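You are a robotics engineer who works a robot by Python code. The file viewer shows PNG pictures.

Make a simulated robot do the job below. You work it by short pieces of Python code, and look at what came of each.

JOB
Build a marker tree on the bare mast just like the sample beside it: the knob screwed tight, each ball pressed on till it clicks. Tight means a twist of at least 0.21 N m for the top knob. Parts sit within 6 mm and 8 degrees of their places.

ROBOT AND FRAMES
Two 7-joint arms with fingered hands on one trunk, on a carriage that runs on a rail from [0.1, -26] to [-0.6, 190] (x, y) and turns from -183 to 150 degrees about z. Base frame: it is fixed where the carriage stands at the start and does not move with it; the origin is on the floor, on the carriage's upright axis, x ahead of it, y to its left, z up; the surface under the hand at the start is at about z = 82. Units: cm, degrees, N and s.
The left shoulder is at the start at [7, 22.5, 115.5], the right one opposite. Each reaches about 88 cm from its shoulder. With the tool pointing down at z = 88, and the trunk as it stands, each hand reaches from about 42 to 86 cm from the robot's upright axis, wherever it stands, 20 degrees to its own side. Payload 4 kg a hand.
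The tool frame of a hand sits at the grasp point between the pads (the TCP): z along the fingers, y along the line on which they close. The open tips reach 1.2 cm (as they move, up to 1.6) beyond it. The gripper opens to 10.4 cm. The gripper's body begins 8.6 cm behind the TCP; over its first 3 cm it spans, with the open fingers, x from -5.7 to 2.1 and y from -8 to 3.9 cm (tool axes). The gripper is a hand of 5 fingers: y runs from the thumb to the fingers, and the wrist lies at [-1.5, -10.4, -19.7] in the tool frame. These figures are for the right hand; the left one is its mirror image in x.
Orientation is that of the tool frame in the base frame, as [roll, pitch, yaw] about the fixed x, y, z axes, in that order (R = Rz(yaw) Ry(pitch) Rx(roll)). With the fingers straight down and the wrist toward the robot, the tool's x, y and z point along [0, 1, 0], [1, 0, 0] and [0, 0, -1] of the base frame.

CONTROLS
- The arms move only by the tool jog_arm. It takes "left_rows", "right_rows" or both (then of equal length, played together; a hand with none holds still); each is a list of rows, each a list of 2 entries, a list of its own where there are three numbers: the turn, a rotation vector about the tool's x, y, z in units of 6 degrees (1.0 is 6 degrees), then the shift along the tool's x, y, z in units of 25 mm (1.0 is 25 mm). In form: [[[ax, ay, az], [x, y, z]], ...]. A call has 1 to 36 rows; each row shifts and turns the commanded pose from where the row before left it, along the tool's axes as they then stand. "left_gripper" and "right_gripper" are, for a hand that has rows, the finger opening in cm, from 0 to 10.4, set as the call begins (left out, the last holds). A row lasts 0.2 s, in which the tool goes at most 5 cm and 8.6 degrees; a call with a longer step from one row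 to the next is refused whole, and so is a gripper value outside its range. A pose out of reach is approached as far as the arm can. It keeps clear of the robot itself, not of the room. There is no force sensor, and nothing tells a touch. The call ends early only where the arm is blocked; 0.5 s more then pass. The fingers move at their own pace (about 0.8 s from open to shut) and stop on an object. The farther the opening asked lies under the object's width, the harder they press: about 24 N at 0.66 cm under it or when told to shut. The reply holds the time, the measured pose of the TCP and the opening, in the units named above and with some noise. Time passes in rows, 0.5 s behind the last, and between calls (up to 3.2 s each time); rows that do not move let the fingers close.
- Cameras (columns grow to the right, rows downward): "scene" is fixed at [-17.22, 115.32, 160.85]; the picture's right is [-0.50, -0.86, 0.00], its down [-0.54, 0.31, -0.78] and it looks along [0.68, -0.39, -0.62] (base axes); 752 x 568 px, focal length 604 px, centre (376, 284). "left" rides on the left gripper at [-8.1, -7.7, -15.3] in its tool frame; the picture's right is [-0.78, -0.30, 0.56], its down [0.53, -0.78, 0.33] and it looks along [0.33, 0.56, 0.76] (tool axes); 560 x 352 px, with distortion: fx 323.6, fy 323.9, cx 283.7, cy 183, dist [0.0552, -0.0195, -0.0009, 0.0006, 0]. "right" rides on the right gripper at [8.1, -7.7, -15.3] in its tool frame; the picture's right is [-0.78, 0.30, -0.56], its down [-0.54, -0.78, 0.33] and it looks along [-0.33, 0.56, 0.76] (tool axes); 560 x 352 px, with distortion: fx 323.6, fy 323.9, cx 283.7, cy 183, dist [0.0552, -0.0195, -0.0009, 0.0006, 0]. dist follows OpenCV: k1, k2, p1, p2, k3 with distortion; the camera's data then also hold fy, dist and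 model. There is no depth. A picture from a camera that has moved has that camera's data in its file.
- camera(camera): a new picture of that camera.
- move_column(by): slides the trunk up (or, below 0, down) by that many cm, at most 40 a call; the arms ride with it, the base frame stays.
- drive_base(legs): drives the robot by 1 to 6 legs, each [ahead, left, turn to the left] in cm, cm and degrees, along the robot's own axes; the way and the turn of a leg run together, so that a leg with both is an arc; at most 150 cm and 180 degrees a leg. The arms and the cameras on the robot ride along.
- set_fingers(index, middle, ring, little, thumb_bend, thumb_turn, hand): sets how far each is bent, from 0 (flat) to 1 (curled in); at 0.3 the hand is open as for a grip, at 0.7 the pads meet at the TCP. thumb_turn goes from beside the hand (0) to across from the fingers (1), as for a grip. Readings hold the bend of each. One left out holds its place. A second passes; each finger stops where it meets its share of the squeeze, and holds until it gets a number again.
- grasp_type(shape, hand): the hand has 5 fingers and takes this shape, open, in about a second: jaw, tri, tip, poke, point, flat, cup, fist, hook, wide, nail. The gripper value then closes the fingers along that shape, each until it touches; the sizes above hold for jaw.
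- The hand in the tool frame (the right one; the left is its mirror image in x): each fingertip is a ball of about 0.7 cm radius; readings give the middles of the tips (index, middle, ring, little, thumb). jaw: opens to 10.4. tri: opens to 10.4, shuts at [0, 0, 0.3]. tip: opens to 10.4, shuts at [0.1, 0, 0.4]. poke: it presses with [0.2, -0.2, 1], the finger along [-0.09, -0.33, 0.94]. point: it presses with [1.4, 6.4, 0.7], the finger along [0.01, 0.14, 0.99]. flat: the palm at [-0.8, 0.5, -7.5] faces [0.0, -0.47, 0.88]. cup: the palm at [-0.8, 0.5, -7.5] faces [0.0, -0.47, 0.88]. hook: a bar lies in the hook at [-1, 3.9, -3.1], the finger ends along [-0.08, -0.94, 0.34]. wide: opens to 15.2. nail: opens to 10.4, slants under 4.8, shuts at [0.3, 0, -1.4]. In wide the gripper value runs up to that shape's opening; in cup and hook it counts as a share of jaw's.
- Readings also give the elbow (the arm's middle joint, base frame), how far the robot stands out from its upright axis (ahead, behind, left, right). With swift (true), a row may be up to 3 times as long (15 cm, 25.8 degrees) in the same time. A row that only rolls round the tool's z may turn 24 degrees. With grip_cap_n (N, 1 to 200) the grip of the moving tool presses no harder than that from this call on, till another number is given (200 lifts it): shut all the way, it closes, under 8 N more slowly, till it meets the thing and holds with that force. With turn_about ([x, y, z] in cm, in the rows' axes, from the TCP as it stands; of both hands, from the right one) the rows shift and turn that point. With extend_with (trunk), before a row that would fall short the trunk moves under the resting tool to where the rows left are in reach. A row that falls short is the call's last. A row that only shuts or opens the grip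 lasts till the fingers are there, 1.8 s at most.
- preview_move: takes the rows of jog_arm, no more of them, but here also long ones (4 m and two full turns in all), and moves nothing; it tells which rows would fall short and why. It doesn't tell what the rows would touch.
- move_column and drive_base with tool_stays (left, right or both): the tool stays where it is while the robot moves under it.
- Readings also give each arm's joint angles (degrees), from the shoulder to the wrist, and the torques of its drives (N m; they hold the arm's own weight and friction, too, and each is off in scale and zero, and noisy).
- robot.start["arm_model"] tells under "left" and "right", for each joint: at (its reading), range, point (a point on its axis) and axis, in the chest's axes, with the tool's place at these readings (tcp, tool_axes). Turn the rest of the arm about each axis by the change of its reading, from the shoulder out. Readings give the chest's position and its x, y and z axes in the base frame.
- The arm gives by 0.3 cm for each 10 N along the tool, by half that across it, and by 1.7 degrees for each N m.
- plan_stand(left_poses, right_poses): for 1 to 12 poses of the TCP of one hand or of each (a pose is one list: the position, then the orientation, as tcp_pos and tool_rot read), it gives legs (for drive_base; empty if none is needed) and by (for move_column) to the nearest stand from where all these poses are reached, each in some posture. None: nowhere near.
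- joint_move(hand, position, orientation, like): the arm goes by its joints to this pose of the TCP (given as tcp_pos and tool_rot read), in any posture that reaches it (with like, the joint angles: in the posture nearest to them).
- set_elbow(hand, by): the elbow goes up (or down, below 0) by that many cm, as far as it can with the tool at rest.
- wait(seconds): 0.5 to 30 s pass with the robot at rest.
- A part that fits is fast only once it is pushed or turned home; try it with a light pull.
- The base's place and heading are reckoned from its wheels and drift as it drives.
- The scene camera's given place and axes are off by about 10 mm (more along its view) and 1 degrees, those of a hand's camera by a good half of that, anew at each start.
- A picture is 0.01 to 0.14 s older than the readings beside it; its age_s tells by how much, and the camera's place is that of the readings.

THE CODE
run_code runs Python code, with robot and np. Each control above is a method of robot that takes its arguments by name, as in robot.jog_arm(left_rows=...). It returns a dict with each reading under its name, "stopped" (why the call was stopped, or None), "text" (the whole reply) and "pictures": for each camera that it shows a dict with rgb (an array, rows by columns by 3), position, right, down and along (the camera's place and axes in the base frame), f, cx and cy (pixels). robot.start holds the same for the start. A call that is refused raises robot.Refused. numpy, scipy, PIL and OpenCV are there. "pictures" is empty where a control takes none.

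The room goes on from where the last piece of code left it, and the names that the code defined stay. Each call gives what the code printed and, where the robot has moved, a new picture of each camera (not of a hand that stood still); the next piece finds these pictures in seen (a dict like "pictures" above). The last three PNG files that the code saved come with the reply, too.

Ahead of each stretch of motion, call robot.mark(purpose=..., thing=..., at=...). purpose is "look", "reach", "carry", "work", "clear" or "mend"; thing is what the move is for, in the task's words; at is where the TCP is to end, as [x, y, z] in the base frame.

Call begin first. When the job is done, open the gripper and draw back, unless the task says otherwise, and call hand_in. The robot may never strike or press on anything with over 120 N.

Request:
begin()

```text
The code runs in /workdir/runs/start0.
t: 0.0
left_tcp_pos: [34.0, 42.3, 110.85]
left_tool_rot: [179.9, 0.0, 89.9]
left_opening: 10.37
left_shape: jaw
left_bend: [0.3, 0.3, 0.3, 0.3, 0.3, 0.97]
left_fingertips: [[-0.6, 5.81, 0.27], [1.15, 5.89, 0.38], [2.78, 6.03, -0.02], [4.32, 5.72, -1.89], [-0.06, -5.87, 0.16]]
left_joint angles: [-20.9, 72.5, 68.3, 131.2, 89.1, -103.0, 25.4]
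left_joint torques: [4.76, 9.63, 5.39, -1.7, -0.46, 1.06, 0.04]
left_elbow: [4.85, 55.97, 107.38]
right_tcp_pos: [51.52, 6.9, 114.69]
right_tool_rot: [179.9, -0.2, 89.8]
right_opening: 10.34
right_shape: jaw
right_bend: [0.3, 0.3, 0.3, 0.3, 0.3, 0.97]
right_fingertips: [[0.58, 5.83, 0.34], [-1.13, 5.94, 0.38], [-2.8, 5.86, -0.05], [-4.28, 5.74, -1.91], [-0.04, -5.82, 0.2]]
right_joint angles: [107.3, 8.2, -76.6, 93.8, 70.8, -101.2, 81.5]
right_joint torques: [15.42, 0.91, 7.55, -1.74, -0.76, 0.2, -0.06]
right_elbow: [39.21, -25.45, 125.86]
trunk travel left (down, up): [-65.0, 29.0]
robot x, y, heading: [0.09, -0.15, -0.0]
stands out: [59.2, 22.8, 212.0, 48.1]
chest position: [-0.02, -0.03, 115.48]
chest axes: [[1.0, 0.0, 0.0], [0.0, 1.0, 0.0], [0.0, 0.0, 1.0]]
at 0 s; pictures: scene, right, left
```

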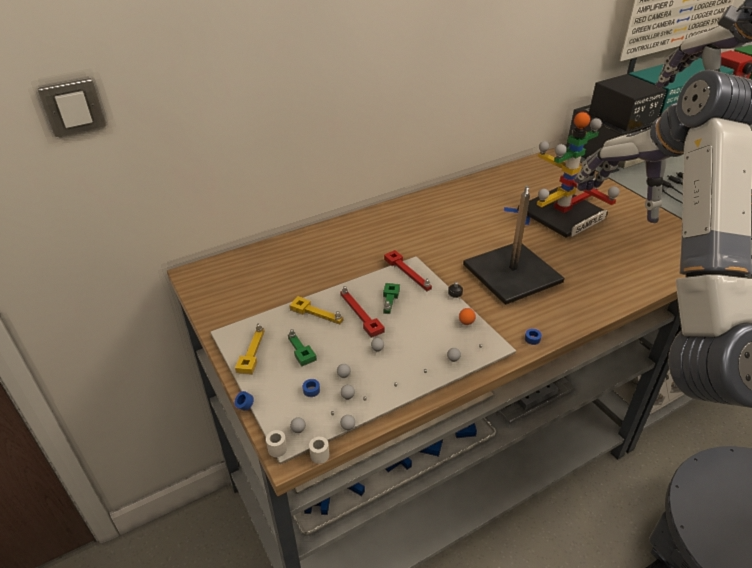

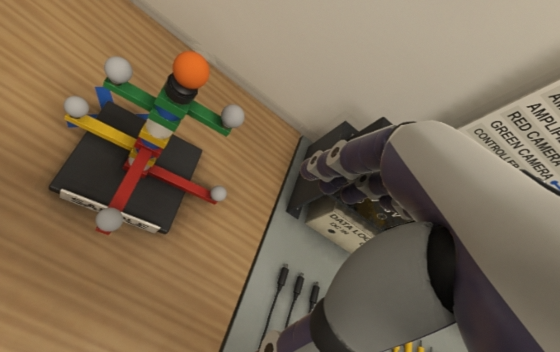

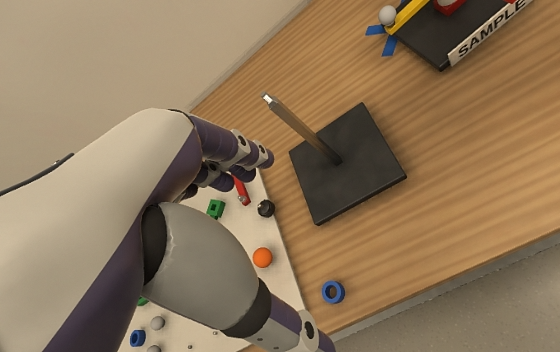

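```python
from PIL import Image
import cv2, json
P=robot.start['pictures']
for k,v in P.items():
    print(k,{a:(b if a!='rgb' else b.shape) for a,b in v.items()})
print({k:v for k,v in robot.start.items() if k not in('pictures','text')})
def crop(pic,x0,y0,x1,y1,s,name):
    im=Image.fromarray(np.array(pic['rgb'] if isinstance(pic,dict) else pic).astype(np.uint8)).crop((x0,y0,x1,y1))
    im=im.resize((int((x1-x0)*s),int((y1-y0)*s)),Image.BICUBIC); im.save(name)
crop(P['scene'],200,230,560,490,4,'a.png')
crop(P['scene'],450,90,650,310,6,'b.png')
crop(P['right'],30,30,270,260,5,'c.png')
```

```text
scene {'position': array([-17.22, 115.32, 160.85]), 'right': array([-0.5037, -0.8639,  0.    ]), 'down': array([-0.5384,  0.314 , -0.782 ]), 'along': array([ 0.6755, -0.3939, -0.6233]), 'f': 603.7, 'cx': 376.0, 'cy': 284.0, 'age_s': 0.072, 'rgb': (568, 752, 3)}
right {'position': array([ 43.96,  15.14, 130.03]), 'right': array([ 0.2942, -0.7775,  0.5557]), 'down': array([-0.7773, -0.533 , -0.3343]), 'along': array([ 0.5562, -0.3336, -0.7611]), 'f': 323.6, 'cx': 283.7, 'cy': 183.0, 'fy': 323.9, 'dist': array([ 0.0552, -0.0195, -0.0009,  0.0006,  0.    ]), 'model': 'radial', 'age_s': 0.071, 'rgb': (352, 560, 3)}
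left {'position': array([ 26.19,  34.12, 126.15]), 'right': array([-0.2957, -0.7765, -0.5565]), 'down': array([-0.7774,  0.5341, -0.3321]), 'along': array([ 0.5551,  0.3344, -0.7616]), 'f': 323.6, 'cx': 283.7, 'cy': 183.0, 'fy': 323.9, 'dist': array([ 0.0552, -0.0195, -0.0009,  0.0006,  0.    ]), 'model': 'radial', 'age_s': 0.081, 'rgb': (352, 560, 3)}
{'stopped': None, 't': 0.0, 'left_tcp_pos': [34.0, 42.3, 110.85], 'left_tool_rot': [179.9, 0.0, 89.9], 'left_opening': 10.37, 'left_shape': 'jaw', 'left_bend': [0.3, 0.3, 0.3, 0.3, 0.3, 0.97], 'left_fingertips': [[-0.6, 5.81, 0.27], [1.15, 5.89, 0.38], [2.78, 6.03, -0.02], [4.32, 5.72, -1.89], [-0.06, -5.87, 0.16]], 'left_joint angles': [-20.9, 72.5, 68.3, 131.2, 89.1, -103.0, 25.4], 'left_joint torques': [4.76, 9.63, 5.39, -1.7, -0.46, 1.06, 0.04], 'left_elbow': [4.85, 55.97, 107.38], 'right_tcp_pos': [51.52, 6.9, 114.69], 'right_tool_rot': [179.9, -0.2, 89.8], 'right_opening': 10.34, 'right_shape': 'jaw', 'right_bend': [0.3, 0.3, 0.3, 0.3, 0.3, 0.97], 'right_fingertips': [[0.58, 5.83, 0.34], [-1.13, 5.94, 0.38], [-2.8, 5.86, -0.05], [-4.28, 5.74, -1.91], [-0.04, -5.82, 0.2]], 'right_joint angles': [107.3, 8.2, -76.6, 93.8, 70.8, -101.2, 81.5], 'right_joint torques': [15.42, 0.91, 7.55, -1.74, -0.76, 0.2, -0.06], 'right_elbow': [39.21, -25.45, 125.86], 'trunk travel left (down, up)': [-65.0, 29.0], 'robot x, y, heading': [0.09, -0.15, -0.0], 'stands out': [59.2, 22.8, 212.0, 48.1], 'chest position': [-0.02, -0.03, 115.48], 'chest axes': [[1.0, 0.0, 0.0], [0.0, 1.0, 0.0], [0.0, 0.0, 1.0]], 'arm_model': {'left': {'at': [-20.86, 72.47, 68.33, 131.24, 89.09, -102.98, 25.36], 'range': [[-66.0, 170.0], [-23.0, 147.0], [-147.0, 147.0], [2.0, 144.0], [-164.0, 164.0], [-115.0, 115.0], [-172.0, 172.0]], 'point': [[7.0, 15.5, 0.0],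 [7.0, 22.5, 0.0], [5.9, 32.23, -2.87], [4.67, 55.48, -8.18], [11.19, 53.0, -0.42], [23.54, 43.9, 15.01], [26.85, 43.9, 10.62]], 'axis': [[0.0, -1.0, 0.0], [0.9345, 0.0, -0.3561], [0.1073, -0.9535, 0.2815], [0.743, -0.1113, -0.66], [-0.5675, 0.4181, -0.7093], [-0.3431, -0.9032, -0.2579], [-0.6019, 0.0006, 0.7986]], 'slides': [False, False, False, False, False, False, False], 'tcp': [33.98, 42.39, -4.71], 'tool_axes': [[0.0011, 1.0, 0.0001], [1.0, -0.0011, 0.0001], [0.0001, 0.0001, -1.0]]}, 'right': {'at': [107.26, 8.21, -76.57, 93.83, 70.83, -101.17, 81.53], 'range': [[-66.0, 170.0], [-23.0, 147.0], [-147.0, 147.0], [2.0, 144.0], [-164.0, 164.0], [-115.0, 115.0], [-172.0, 172.0]], 'point': [[7.0, -15.5, 0.0], [7.0, -22.5, 0.0], [16.64, -23.96, 3.0], [39.26, -25.43, 10.51], [41.16, -15.65, 13.62], [41.17, 5.46, 18.9], [44.48, 5.46, 14.51]], 'axis': [[0.0, -1.0, 0.0], [0.2967, 0.0, -0.955], [0.9452, -0.1427, 0.2937], [-0.3203, -0.2298, 0.919], [0.0005, 0.9701, 0.2427], [0.7897, -0.1493, 0.5951], [0.6018, -0.0002, -0.7986]], 'slides': [False, False, False, False, False, False, False], 'tcp': [51.62, 6.96, -0.82], 'tool_axes': [[0.0017, 1.0, 0.0011], [1.0, -0.0017, 0.0], [0.0, 0.0011, -1.0]]}}}
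at 0 s; pictures: a.png, b.png, c.png
```

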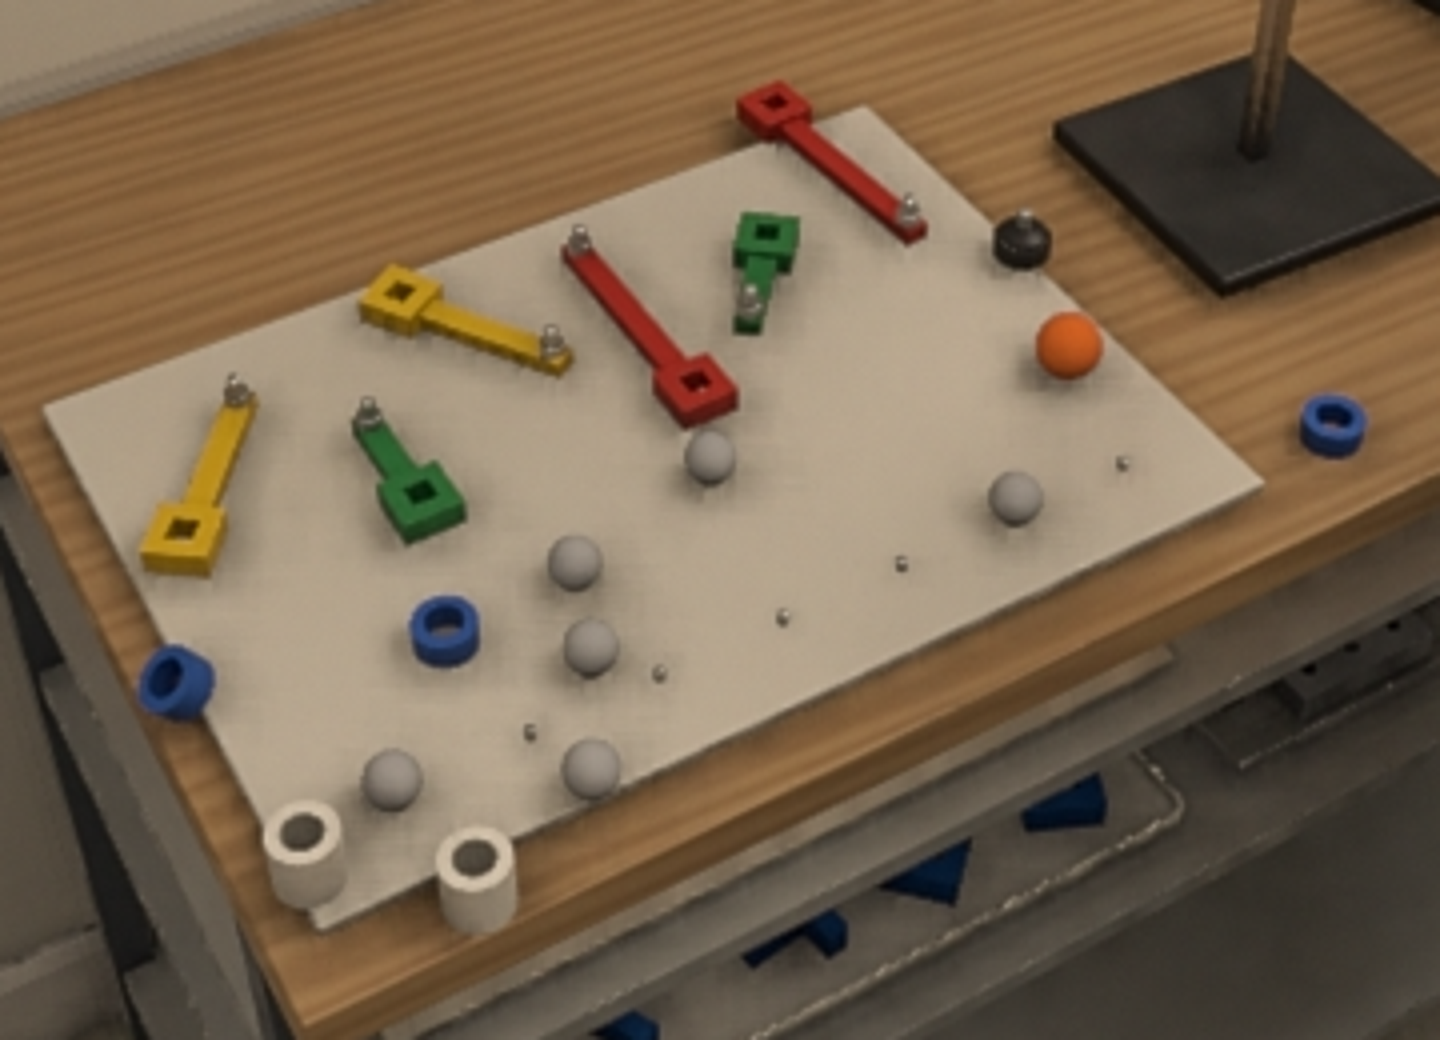

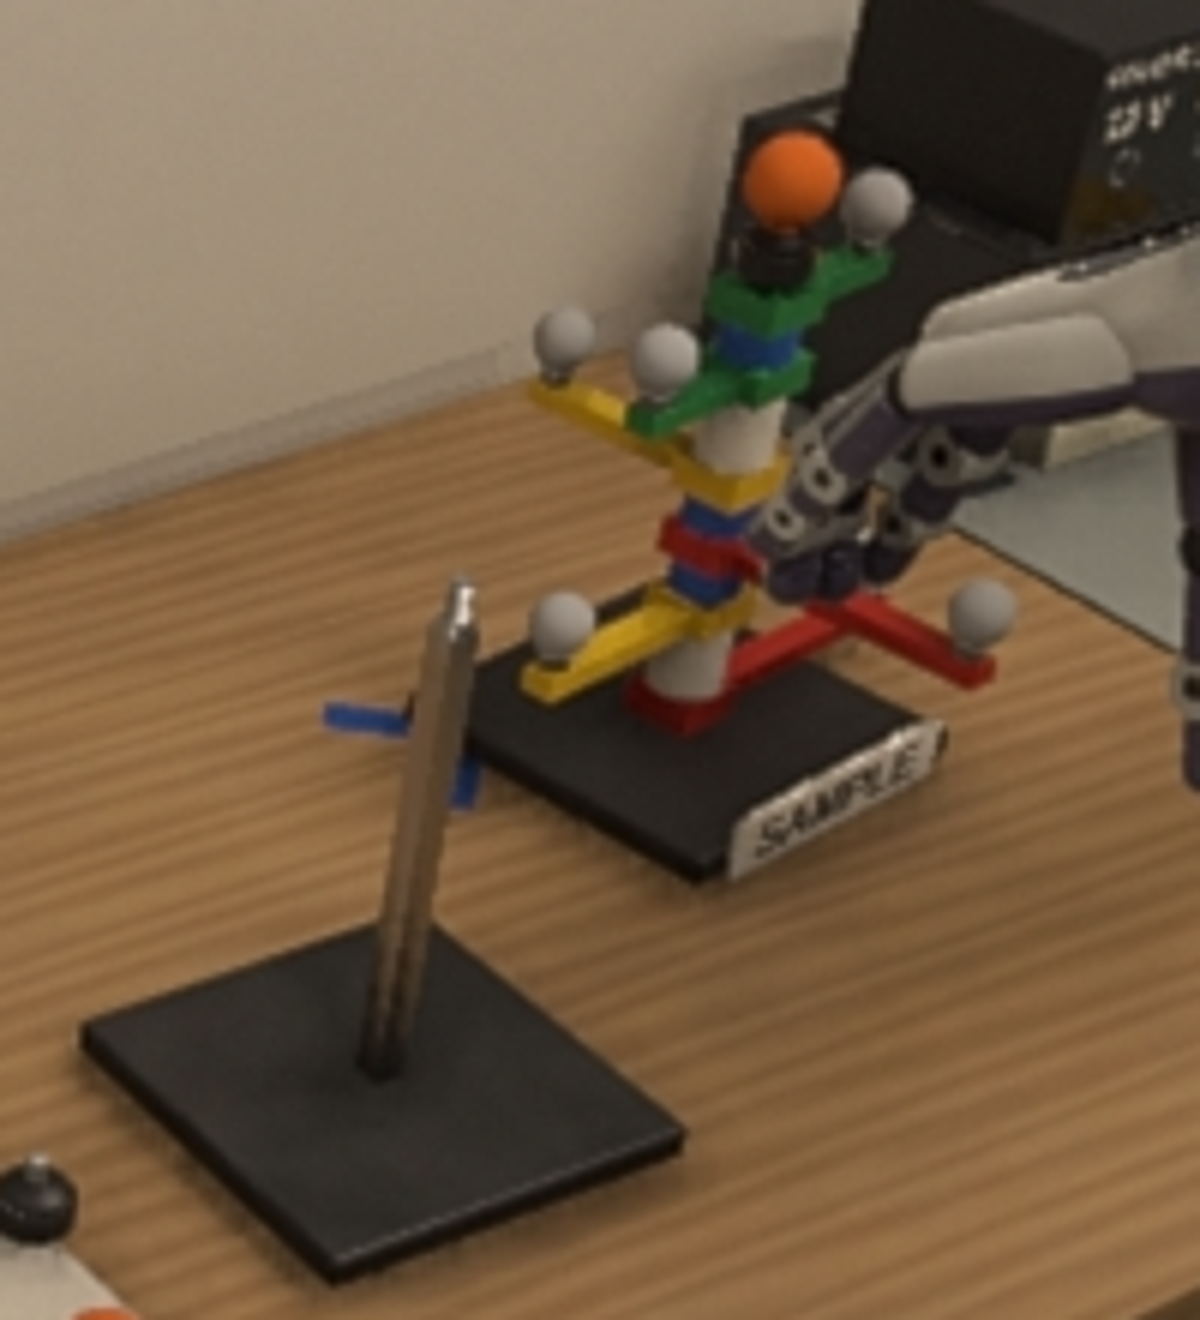

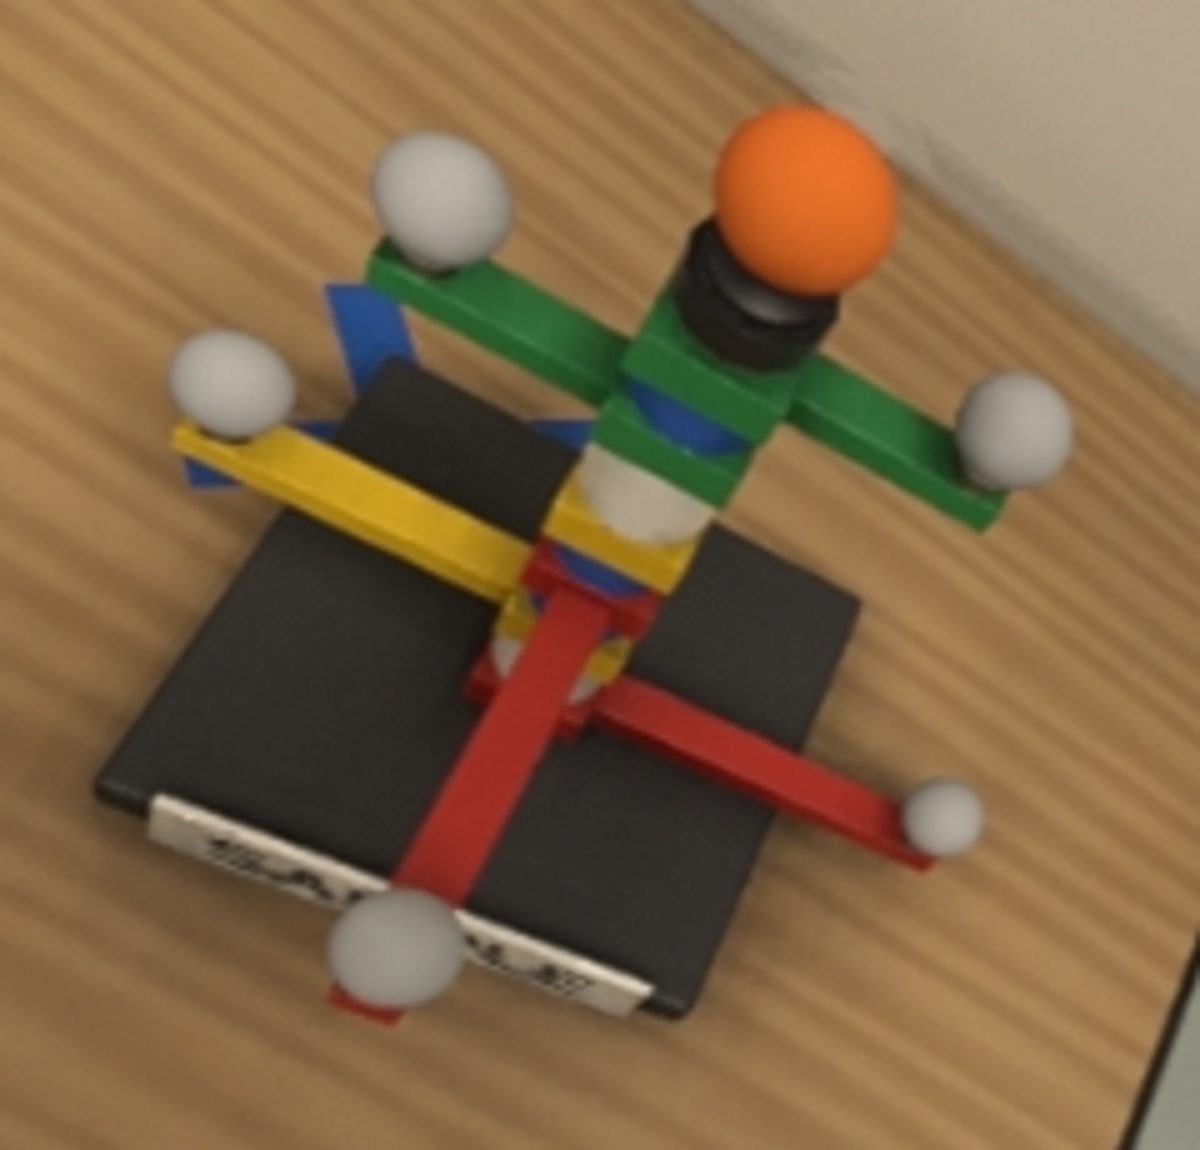

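```python
from scipy.spatial.transform import Rotation as Rot
def grab(cam,n=6):
    acc=None
    for i in range(n):
        r=robot.camera(camera=cam); p=r['pictures'][cam]
        a=np.array(p['rgb']).astype(float)
        acc=a if acc is None else acc+a
    p=dict(p); p['rgb']=acc/n; p['r']={k:v for k,v in r.items() if k not in('pictures','text')}
    return p
S0=grab('scene',8); L0=grab('left',8); R0=grab('right',8)
print(L0['r'].keys()); print(L0['position'],R0['position'])
def Kof(p): return np.array([[p['f'],0,p['cx']],[0,p.get('fy',p['f']),p['cy']],[0,0,1.]])
def Dof(p): return np.array(p.get('dist',np.zeros(5)),float)
def Rof(p): return np.array([p['right'],p['down'],p['along']],float)
def ray(p,u,v):
    q=cv2.undistortPoints(np.array([[[u,v]]],float),Kof(p),Dof(p))[0,0]
    d=Rof(p).T@np.array([q[0],q[1],1.]); return d/np.linalg.norm(d)
def onz(p,u,v,z):
    d=ray(p,u,v); o=np.array(p['position'],float); return o+d*(z-o[2])/d[2]
def proj(p,X):
    X=np.atleast_2d(np.array(X,float)); c=(X-np.array(p['position']))@Rof(p).T
    q,_=cv2.projectPoints(c.reshape(-1,1,3),np.zeros(3),np.zeros(3),Kof(p),Dof(p)); return q.reshape(-1,2)
def tri(obs):
    A=np.zeros((3,3));b=np.zeros(3)
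    for p,u,v in obs:
        d=ray(p,u,v);M=np.eye(3)-np.outer(d,d);A+=M;b+=M@np.array(p['position'])
    X=np.linalg.solve(A,b)
    return X,[np.round(proj(p,X)[0]-[u,v],1) for p,u,v in obs]
np.set_printoptions(precision=2,suppress=True,linewidth=160)
def a2(u,v): return 200+u/4-.5,230+v/4-.5
for n,(u,v,z) in dict(red1hub=(775,102,83.4),red1stud=(910,210,84),red2hub=(695,381,83.4),red2stud=(580,238,84),g1hub=(767,232,83.4),g1st=(750,298,84),g2hub=(421,491,83.4),g2st=(367,412,84),y1hub=(401,292,83.4),y1st=(552,340,84),y2hub=(183,528,83.4),y2st=(235,388,84),
  knob=(1022,240,83),orange=(1068,345,84),b1=(1333,415,83.6),b2=(445,620,83.6),b3=(175,680,83.5),w1=(302,832,85.5),w2=(476,857,85.5),ball1=(709,457,84),ball2=(575,562,84),ball3=(590,647,84),ball4=(590,768,84),ball5=(391,780,84),ball6=(1015,497,84),
  mastfoot=(1253,152,83.2),m1=(45,408,82.3),m2=(865,106,82.3),m3=(1263,483,82.3),m4=(322,925,82.3),tc=(305,1020,82),p1=(1122,462,82.6),p2=(901,563,82.6),p3=(783,617,82.6),p4=(659,673,82.6),p5=(530,732,82.6)).items():
    print(n,onz(S0,*a2(u,v),z))
crop(S0,220,350,400,480,8,'a.png')
crop(L0,200,70,430,320,5,'b.png')
crop(S0,420,240,560,360,9,'c.png')
```

```text
dict_keys(['stopped', 'taken'])
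[ 26.19  34.12 126.15] [ 43.96  15.14 130.03]
red1hub [73.62 57.98 83.4 ]
red1stud [61.37 57.39 84.  ]
red2hub [56.26 73.08 83.4 ]
red2stud [67.87 73.07 84.  ]
g1hub [64.16 64.26 83.4 ]
g1st [59.54 68.06 84.  ]
g2hub [56.14 87.41 83.4 ]
g2st [61.52 87.61 84.  ]
y1hub [69.25 82.39 83.4 ]
y1st [61.67 77.88 84.  ]
y2hub [59.35 97.5  83.4 ]
y2st [66.14 92.29 84.  ]
knob [57.45 53.07 83.  ]
orange [48.9  56.69 84.  ]
b1 [39.08 48.69 83.6 ]
b2 [48.43 89.87 83.6 ]
b3 [ 51.16 100.92  83.5 ]
w1 [39.87 99.78 85.5 ]
w2 [35.51 94.58 85.5 ]
ball1 [50.95 75.41 84.  ]
ball2 [48.27 83.7  84.  ]
ball3 [43.68 85.41 84.  ]
ball4 [38.12 88.39 84.  ]
ball5 [41.56 95.46 84.  ]
ball6 [41.88 64.91 84.  ]
mastfoot [57.1  38.15 83.2 ]
m1 [ 71.22 100.1   82.3 ]
m2 [72.07 53.05 82.3 ]
m3 [38.19 53.43 82.3 ]
m4 [ 37.89 100.15  82.3 ]
tc [ 34.6  102.27  82.  ]
p1 [42.31 58.39 82.6 ]
p2 [42.17 70.73 82.6 ]
p3 [42.1  76.89 82.6 ]
p4 [42.06 83.04 82.6 ]
p5 [41.99 89.15 82.6 ]
at 0 s; pictures: a.png, b.png, c.png
```

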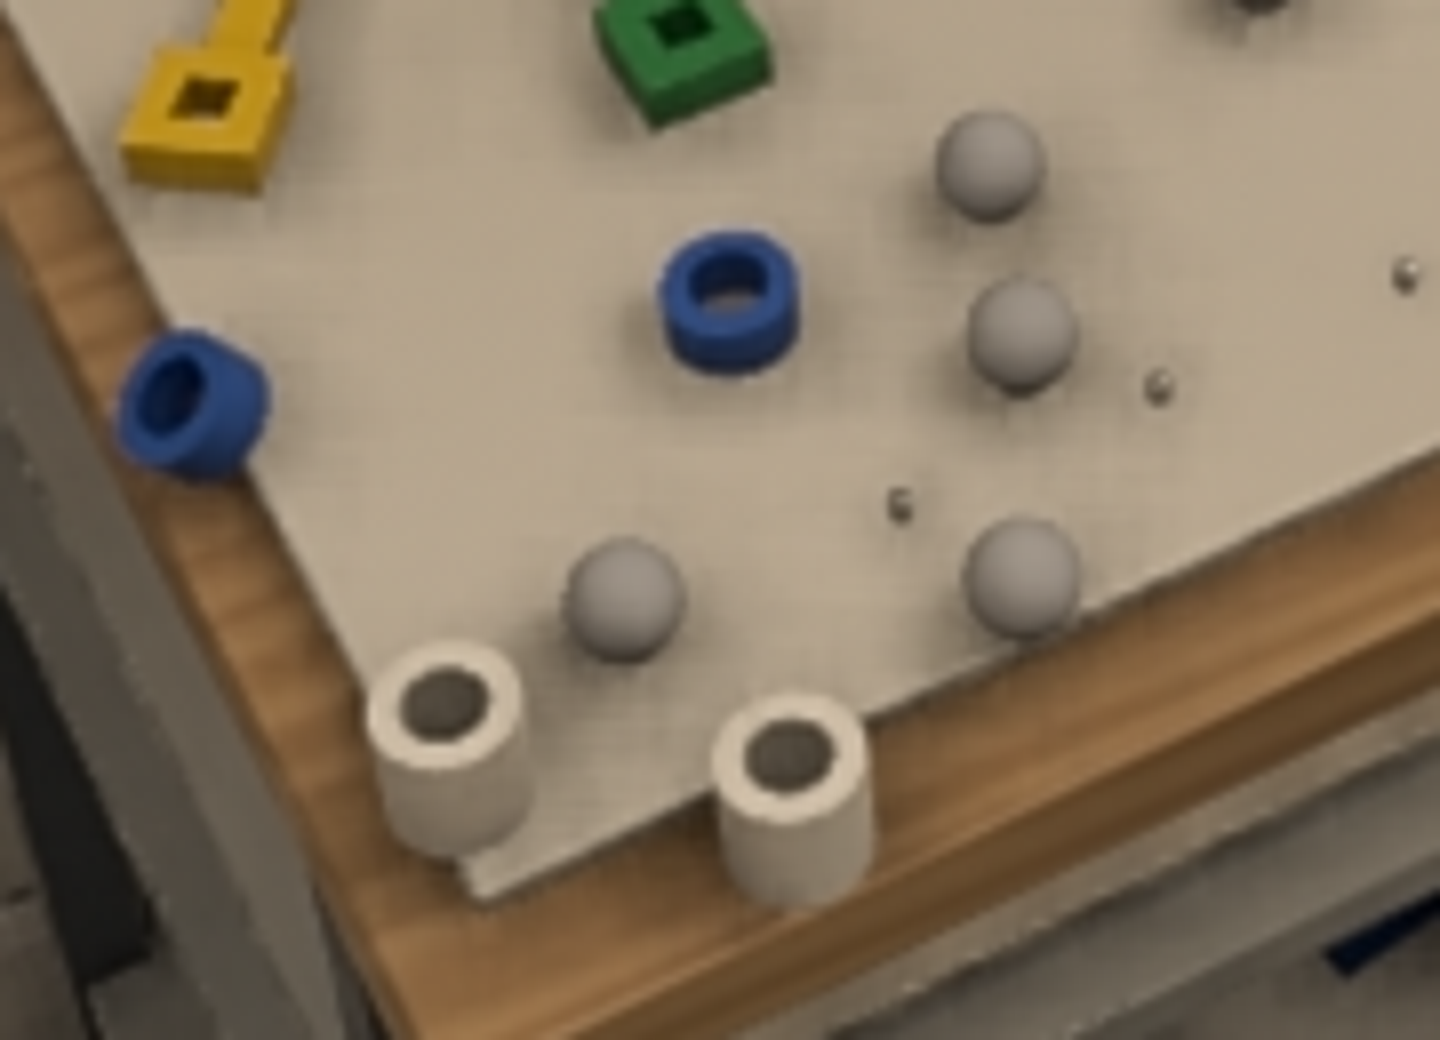

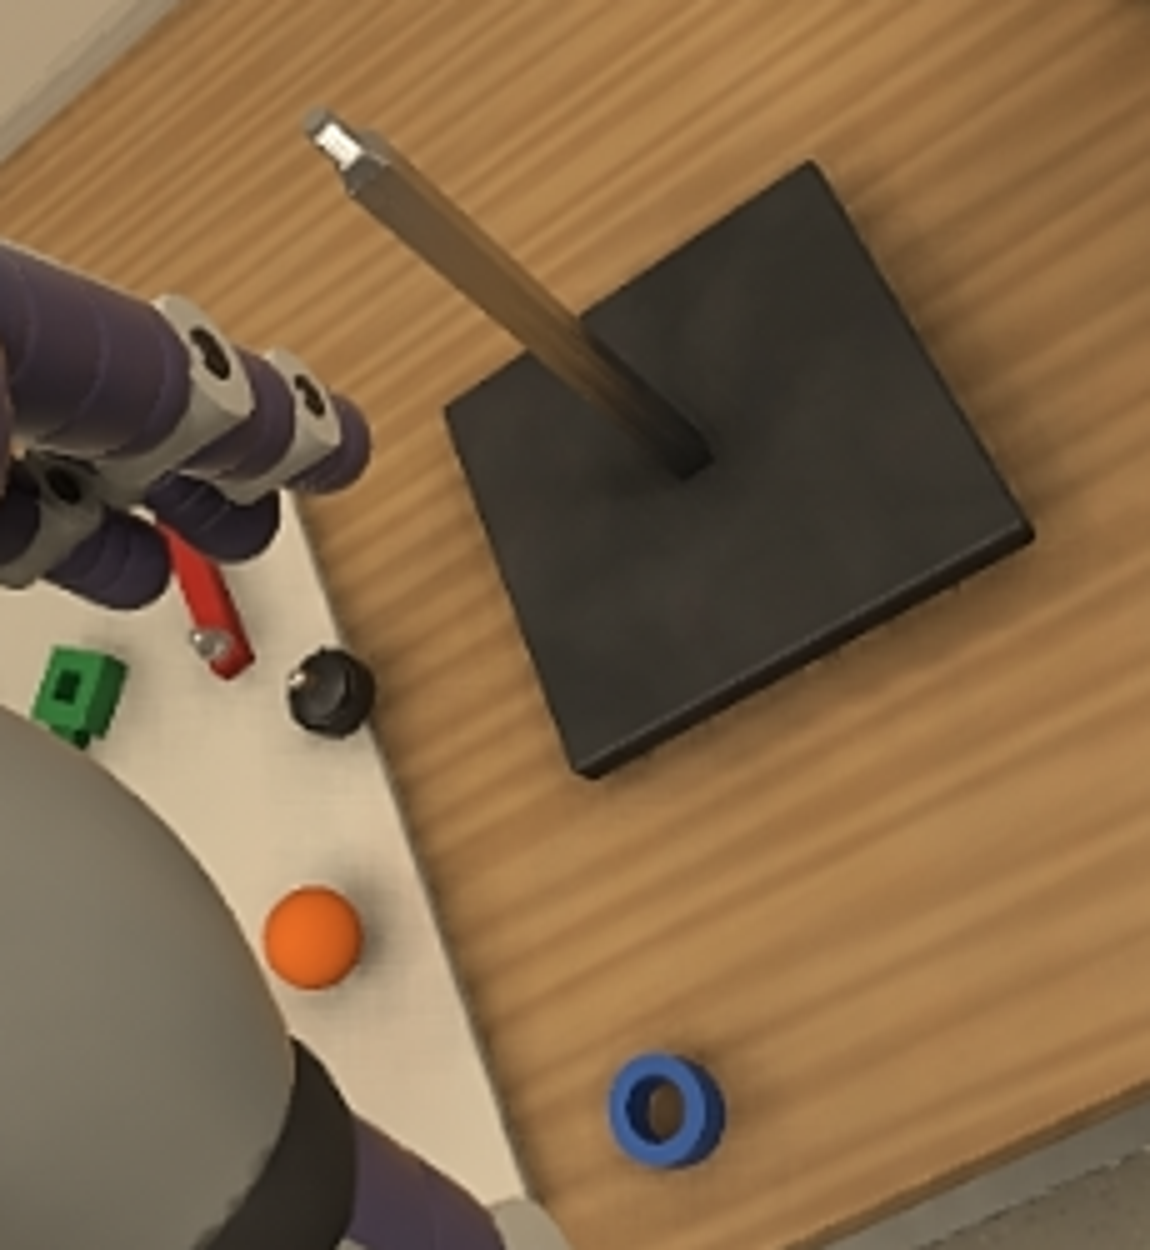

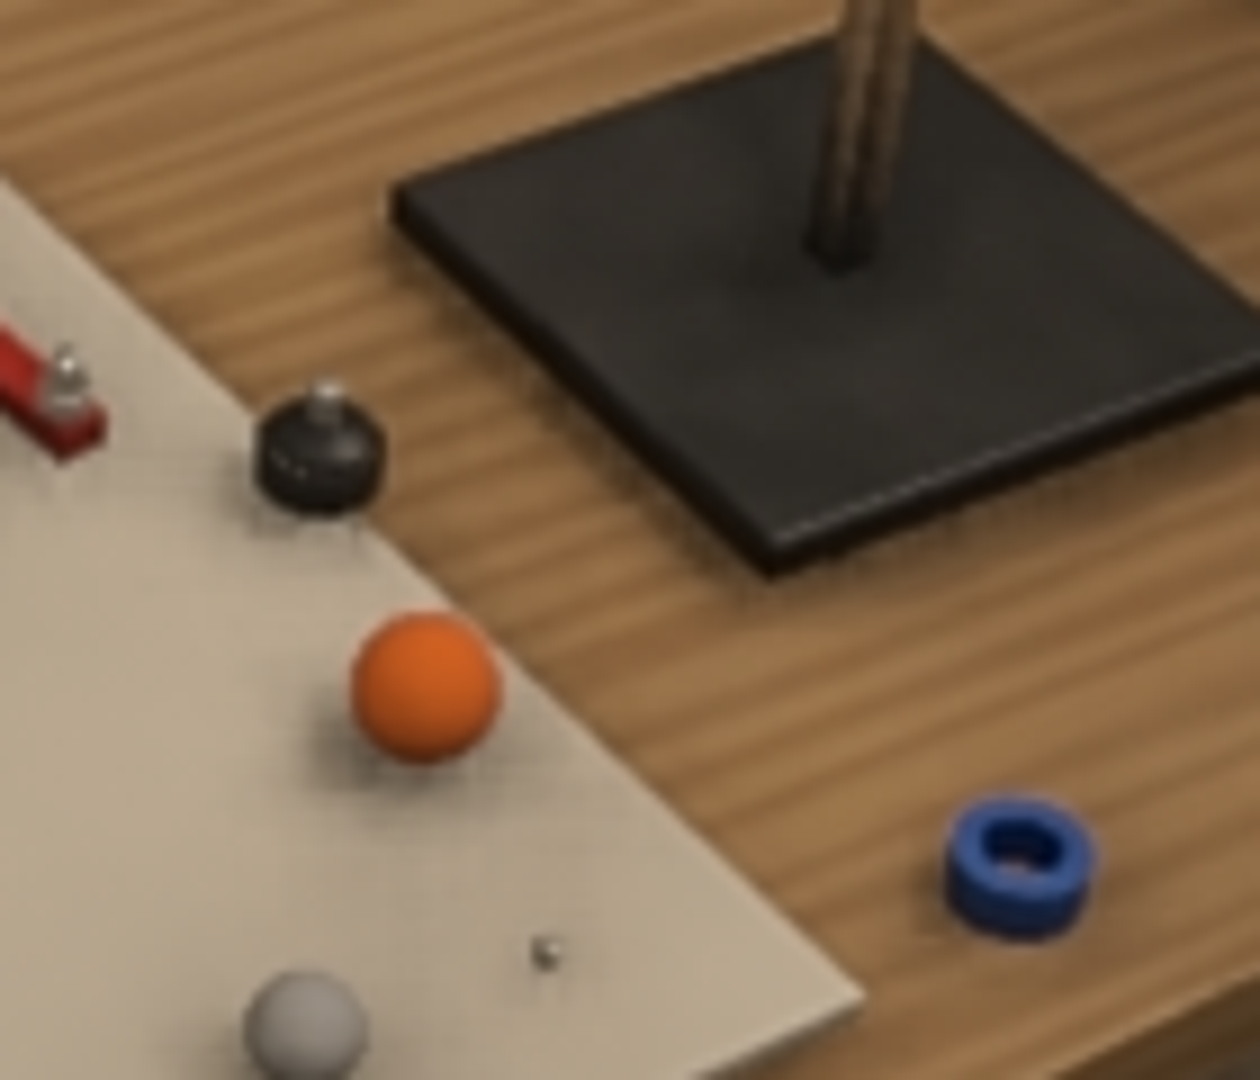

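```python
def b2(u,v): return 450+u/6-.5,90+v/6-.5
def c2(u,v): return 30+u/5-.5,30+v/5-.5
def l2(u,v): return 200+u/5-.5,70+v/5-.5
for n,(s,r) in dict(orange=((794,180),(806,200)),gR=((877,204),(1014,431)),gL=((665,359),(442,199)),yL=((562,625),(231,383)),rF=((982,613),(397,947))).items():
    print(n,tri([(S0,*b2(*s)),(R0,*c2(*r))]))
print('sample base',[onz(R0,*c2(*q),83.2) for q in [(97,785),(390,355),(860,602),(688,1005)]])
print('rR',onz(R0,*c2(943,817),86.6))
print('mast top',tri([(S0,*b2(462,580)),(L0,*l2(318,122))]))
for s,l in [((82,1028),(445,410)),((335,1265),(574,765)),((684,1132),(1030,525))]:
    print('base',tri([(S0,*b2(*s)),(L0,*l2(*l))]), onz(L0,*l2(*l),83.2))
print(onz(L0,*l2(810,160),83.2))
print('orange',tri([(S0,*a2(1068,345)),(L0,*l2(313,937))]))
print('blue',tri([(S0,*a2(1333,415)),(L0,*l2(657,1110))]))
AM=robot.start['arm_model']
def FK(h,q,full=False):
    m=AM[h]; R=np.eye(3); t=np.zeros(3); pts=[];axs=[]
    for i in range(7):
        p=np.array(m['point'][i]);a=np.array(m['axis'][i]);a=a/np.linalg.norm(a)
        pts.append(R@p+t);axs.append(R@a)
        Ri=Rot.from_rotvec(a*np.radians(q[i]-m['at'][i])).as_matrix()
        t=R@(p-Ri@p)+t; R=R@Ri
    P=R@np.array(m['tcp'])+t; T=R@np.array(m['tool_axes']).T
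    return (P,T,np.array(pts),np.array(axs)) if full else (P,T)
print(FK('left',AM['left']['at'],True))
crop(R0,30,30,270,260,5,'c.png');crop(S0,510,100,640,250,8,'b.png')
```

```text
orange (array([ 64.63,  17.26, 108.54]), [array([1.7, 2.5]), array([ 2.5, -7.3])])
gR (array([ 64.94,  12.23, 106.49]), [array([1.8, 2.1]), array([ 2. , -6.1])])
gL (array([ 64.18,  22.37, 103.27]), [array([1.7, 2.2]), array([ 1.7, -6.4])])
yL (array([63.9 , 25.23, 93.66]), [array([1.7, 1.6]), array([ 1. , -4.7])])
rF (array([53.73, 15.93, 96.78]), [array([1.1, 0.6]), array([ 0.3, -2.6])])
sample base [array([57.64, 23.73, 83.2 ]), array([72.44, 25.53, 83.2 ]), array([74.23, 10.68, 83.2 ]), array([59.63,  8.96, 83.2 ])]
rR [67.2   5.68 86.6 ]
mast top (array([ 53.03,  42.11, 105.29]), [array([1.1, 3.3]), array([-4., -5.])])
base (array([60.49, 48.88, 86.36]), [array([0.9, 1.7]), array([-1.6, -1.7])]) [62.66 49.9  83.2 ]
base (array([46.52, 49.39, 86.33]), [array([0.6, 0.7]), array([-0.8, -0.8])]) [47.92 50.51 83.2 ]
base (array([45.46, 35.45, 86.88]), [array([1. , 0.9]), array([-1.6, -1.3])]) [46.97 35.49 83.2 ]
[62.11 34.95 83.2 ]
orange (array([45.92, 59.08, 87.06]), [array([0.9, 1.2]), array([-1.3, -1.3])])
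blue (array([36.98, 50.95, 86.22]), [array([0.8, 0.7]), array([-1., -1.])])
(array([33.98, 42.39, -4.71]), array([[ 0.,  1.,  0.],
       [ 1., -0.,  0.],
       [ 0.,  0., -1.]]), array([[ 7.  , 15.5 ,  0.  ],
       [ 7.  , 22.5 ,  0.  ],
       [ 5.9 , 32.23, -2.87],
       [ 4.67, 55.48, -8.18],
       [11.19, 53.  , -0.42],
       [23.54, 43.9 , 15.01],
       [26.85, 43.9 , 10.62]]), array([[ 0.  , -1.  ,  0.  ],
       [ 0.93,  0.  , -0.36],
       [ 0.11, -0.95,  0.28],
       [ 0.74, -0.11, -0.66],
       [-0.57,  0.42, -0.71],
       [-0.34, -0.9 , -0.26],
       [-0.6 ,  0.  ,  0.8 ]]))
at 0 s; pictures: c.png, b.png
```

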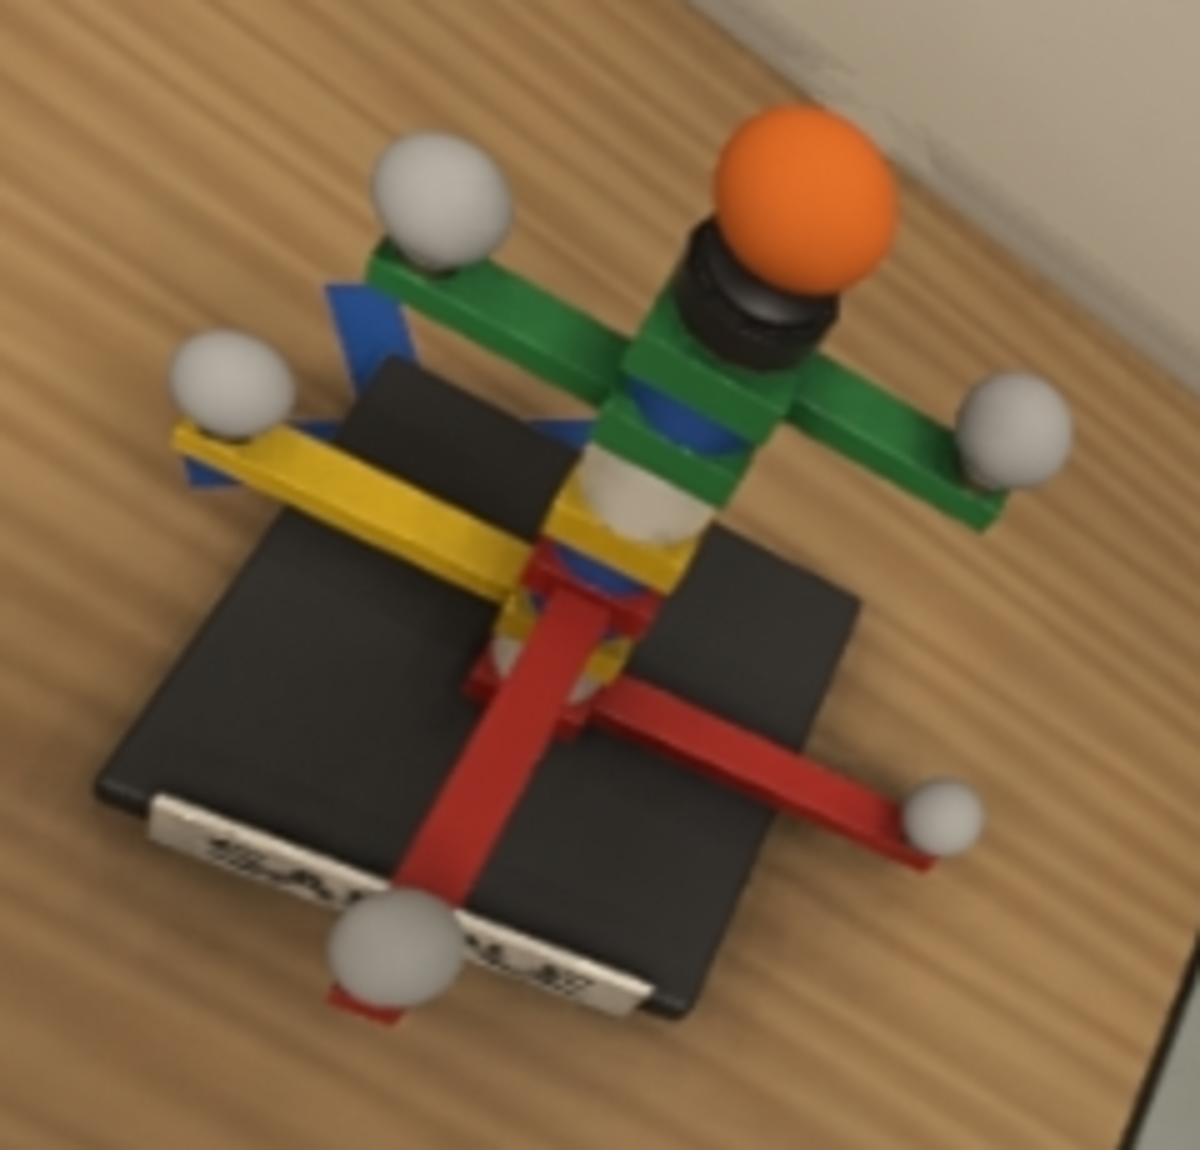

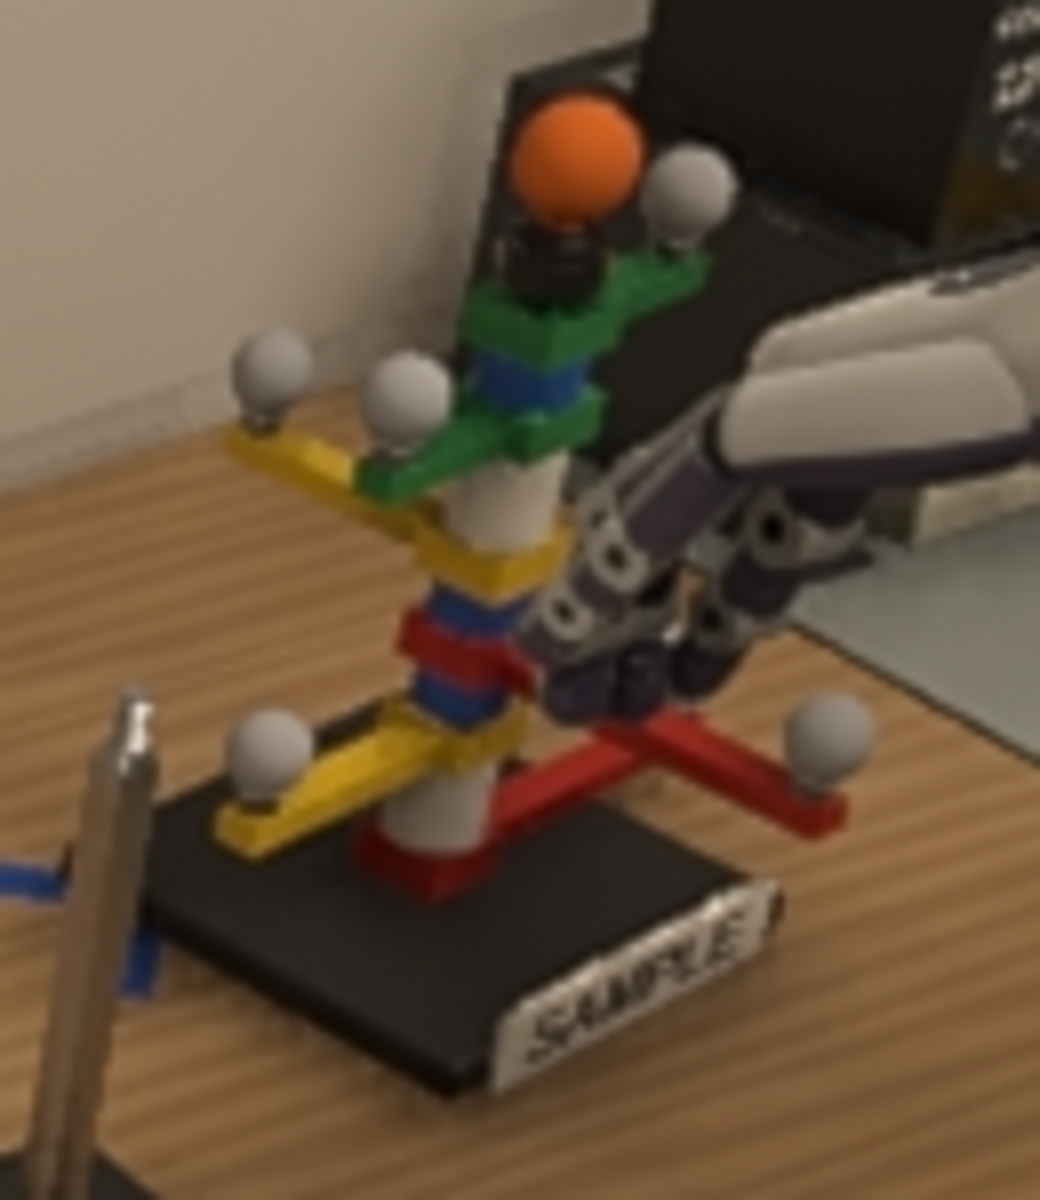

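```python
from scipy.optimize import least_squares
def Rdown(psi,tx=0,ty=0):
    R=np.array([[0,1,0],[1,0,0],[0,0,-1.]]).T
    return Rot.from_euler('z',psi,degrees=True).as_matrix()@R@Rot.from_euler('y',ty,degrees=True).as_matrix()@Rot.from_euler('x',tx,degrees=True).as_matrix()
def IK(h,P,R,q0,it=60,marg=3):
    m=AM[h];lo=np.array(m['range'])[:,0]+marg;hi=np.array(m['range'])[:,1]-marg
    q=np.clip(np.array(q0,float),lo,hi)
    for k in range(it):
        p,T,pts,ax=FK(h,q,True)
        e=np.r_[P-p,20*Rot.from_matrix(R@T.T).as_rotvec()]
        if np.linalg.norm(e)<0.05: return q,True
        J=np.r_[np.cross(ax,p-pts).T,20*ax.T]
        free=np.ones(7,bool)
        for _ in range(3):
            Jf=J*free
            dq=np.degrees(Jf.T@np.linalg.solve(Jf@Jf.T+1.0*np.eye(6),e))
            bad=((q<=lo+1e-6)&(dq<0))|((q>=hi-1e-6)&(dq>0))
            if not bad.any():break
            free&=~bad
        s=max(1,np.abs(dq).max()/20); q=np.clip(q+dq/s,lo,hi)
    return q,False
def yawrange(h,P,base=(0,50,0),zc=115.5,q0=None):
    Rb=Rot.from_euler('z',base[2],degrees=True).as_matrix()
    p=Rb.T@(np.array(P,float)-[base[0],base[1],zc])
    q0=q0 or ([30,40,0,90,80,-60,0] if h=='left' else [30,40,0,90,80,-60,0])
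    q,ok=IK(h,p,Rb.T@Rdown(base[2]),AM[h]['at'],200)
    out=[]
    for sg in(-1,1):
        qq=q.copy();last=None
        for a in range(0,260,10):
            qq,ok=IK(h,p,Rb.T@Rdown(base[2]+sg*a),qq,40)
            if not ok:break
            last=base[2]+sg*a
        out.append(last)
    return out,np.round(q)
import time;t=time.time()
pts=dict(mast_lo=(55,42,85),mast_hi=(55,42,106),red1=(66,60,83),red2=(59,75,83),g1=(60,68,83),g2=(57,89,83),y1=(64,82,83),y2=(60,97,83),w2=(34,96,84),b1=(37,51,83))
for by in (35,50,65):
  print('base y',by)
  for n,P_ in pts.items(): print('  ',n,yawrange('left',P_,(0,by,0)),yawrange('right',P_,(0,by,0))[0])
print(time.time()-t)
```

```text
base y 35
   mast_lo ([None, None], array([-63., 144.,  42., 119.,  45., -40., 106.])) [-90, 160]
   mast_hi ([None, None], array([-63., 144.,  76., 113.,  74., -72.,  81.])) [-80, 160]
   red1 ([None, None], array([-63., 144.,  27.,  96.,  52., -22.,  91.])) [None, None]
   red2 ([-40, 50], array([-62., 125.,  25.,  95.,  60., -21.,  64.])) [None, None]
   g1 ([-40, 20], array([-63., 135.,  25.,  99.,  49., -24.,  85.])) [None, None]
   g2 ([-10, 80], array([-62., 112.,  27.,  80., 108., -19.,   1.])) [None, None]
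   y1 ([None, None], array([-63., 138.,   9.,  76., 161.,  -6., -24.])) [None, None]
   y2 ([None, None], array([-63., 121.,  14.,  65., 161., -18., -43.])) [None, None]
   w2 ([-150, 250], array([-26.,  43.,  54., 102.,  67., -78., -27.])) [None, None]
   b1 ([None, None], array([-63., 144.,  29., 141.,  28., -57., 127.])) [-30, 200]
base y 50
   mast_lo ([None, None], array([-63., 144.,  51., 119.,  53., -31., 102.])) [-100, 220]
   mast_hi ([None, None], array([-63., 144.,  75., 118.,  69., -54.,  90.])) [-130, 180]
   red1 ([None, None], array([-63., 144.,  38., 105.,  47., -28.,  99.])) [-40, 90]
   red2 ([None, None], array([-63., 144.,  26., 105.,  42., -30., 102.])) [None, None]
   g1 ([None, None], array([-63., 144.,  32., 108.,  44., -32., 102.])) [-20, 100]
   g2 ([-60, 60], array([-61., 122.,  25., 101.,  53., -24.,  69.])) [None, None]
   y1 ([None, None], array([-63., 144.,  20.,  91.,  55., -17.,  88.])) [None, None]
   y2 ([-10, 60], array([-61., 124.,  19.,  85.,  93., -12.,  31.])) [None, None]
   w2 ([-200, 250], array([-33.,  37.,  44., 129.,  56., -76.,  -4.])) [None, None]
   b1 ([None, None], array([-63., 144.,  42., 141.,  38., -49., 123.])) [-50, 250]
base y 65
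   mast_lo ([None, None], array([-63., 144.,  56., 121.,  55., -26., 103.])) [-110, 210]
   mast_hi ([None, None], array([-63., 144.,  75., 117.,  69., -37.,  92.])) [-140, 190]
   red1 ([None, None], array([-63., 144.,  46., 108.,  52., -22.,  97.])) [-90, 110]
   red2 ([None, None], array([-63., 144.,  38., 113.,  43., -34., 105.])) [-60, 120]
   g1 ([None, None], array([-63., 144.,  43., 111.,  53., -28.,  97.])) [-90, 130]
   g2 ([-50, 0], array([-63., 144.,  27., 109.,  40., -34., 106.])) [None, None]
   y1 ([None, None], array([-63., 144.,  33., 104.,  47., -28.,  98.])) [-10, 80]
   y2 ([-40, 20], array([-63., 136.,  25.,  99.,  48., -25.,  88.])) [None, None]
   w2 ([None, None], array([-31.,  53.,  16., 141.,  41., -72.,  32.])) [None, None]
   b1 ([None, None], array([-63., 144.,  53., 137.,  49., -37., 116.])) [None, None]
14.410413265228271
at 0 s; pictures: none, as the robot has not moved
```

```python
def rod(a,th):
    K=np.array([[0,-a[2],a[1]],[a[2],0,-a[0]],[-a[1],a[0],0]]);return np.eye(3)+np.sin(th)*K+(1-np.cos(th))*K@K
AMn={h:dict(p=np.array(AM[h]['point']),a=np.array(AM[h]['axis'])/np.linalg.norm(AM[h]['axis'],axis=1)[:,None],at=np.array(AM[h]['at'])) for h in AM}
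def FK(h,q,full=False):
    m=AMn[h]; R=np.eye(3); t=np.zeros(3); pts=np.zeros((7,3));axs=np.zeros((7,3))
    th=np.radians(np.array(q)-m['at'])
    for i in range(7):
        p=m['p'][i];a=m['a'][i]
        pts[i]=R@p+t;axs[i]=R@a
        Ri=rod(a,th[i]); t=R@(p-Ri@p)+t; R=R@Ri
    P=R@np.array(AM[h]['tcp'])+t; T=R@np.array(AM[h]['tool_axes']).T
    return (P,T,pts,axs) if full else (P,T)
rng=np.random.default_rng(0)
def sols(h,p,R,n=20):
    rg=np.array(AM[h]['range']);out=[]
    for i in range(n):
        q,ok=IK(h,p,R,rg[:,0]+(rg[:,1]-rg[:,0])*(.1+.8*rng.random(7)),60)
        if ok: out.append(q)
    return out
for h,p in(('left',[58,20,-30]),('right',[58,-20,-30])):
    for q in sols(h,np.array(p,float),Rdown(0),25): print(h,np.round(q),FK(h,q,True)[2][3])
```

```text
left [  29.   25.  -24.  108. -161.   91. -151.] [ 23.9   36.21 -26.2 ]
left [  50.   46.  -57.  109. -144.   77. -127.] [ 26.95  45.62 -15.08]
left [  41.   40.  -43.  108. -149.   83. -135.] [ 25.76  43.12 -19.57]
left [ 51.  46. -58. 109.  36. -77.  54.] [ 26.99  45.68 -14.94]
left [ 24.  -4.   1. 108.  -3. -95.  -2.] [ 22.5   20.31 -30.25]
left [ 111.   39. -138.  108.   49.  -44.   93.] [32.88 42.92  8.55]
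left [ 100.   46. -122.  108. -132.   53.  -97.] [31.64 45.77  3.37]
left [  29.   24.  -23.  108. -161.   91. -152.] [ 23.86  35.88 -26.4 ]
left [ 26. -20.  14. 108. -16. -92. -19.] [ 22.83  11.56 -28.1 ]
left [ 34.  32. -32. 108.  25. -88.  36.] [ 24.67  39.61 -23.56]
right [ 60.  49. -69. 108.  39. -73.  59.] [ 27.91 -46.82 -11.45]
right [ 26. -19.  14. 109. -15. -92. -19.] [ 22.8  -11.81 -28.21]
right [ 25.  10. -10. 108.   8. -95.  12.] [ 22.84 -28.09 -29.62]
right [ 70.  50. -83. 109.  42. -68.  66.] [ 28.91 -47.46  -7.55]
right [ 26. -20.  14. 109. -16. -92. -19.] [ 22.82 -11.42 -28.05]
right [ 113.   38. -140.  109.   49.  -43.   95.] [ 33.04 -42.39   9.28]
right [ 115.   35. -144.  108. -132.   40.  -82.] [ 33.4  -41.14  10.75]
right [ 114.   36. -142.  109.   48.  -41.   97.] [ 33.26 -41.64  10.19]
right [  88.   50. -105.  109.   46.  -60.   75.] [ 30.43 -47.17  -1.5 ]
right [ 80.  51. -96. 108.  44. -63.  71.] [ 29.79 -47.47  -4.11]
at 0 s; pictures: none, as the robot has not moved
```

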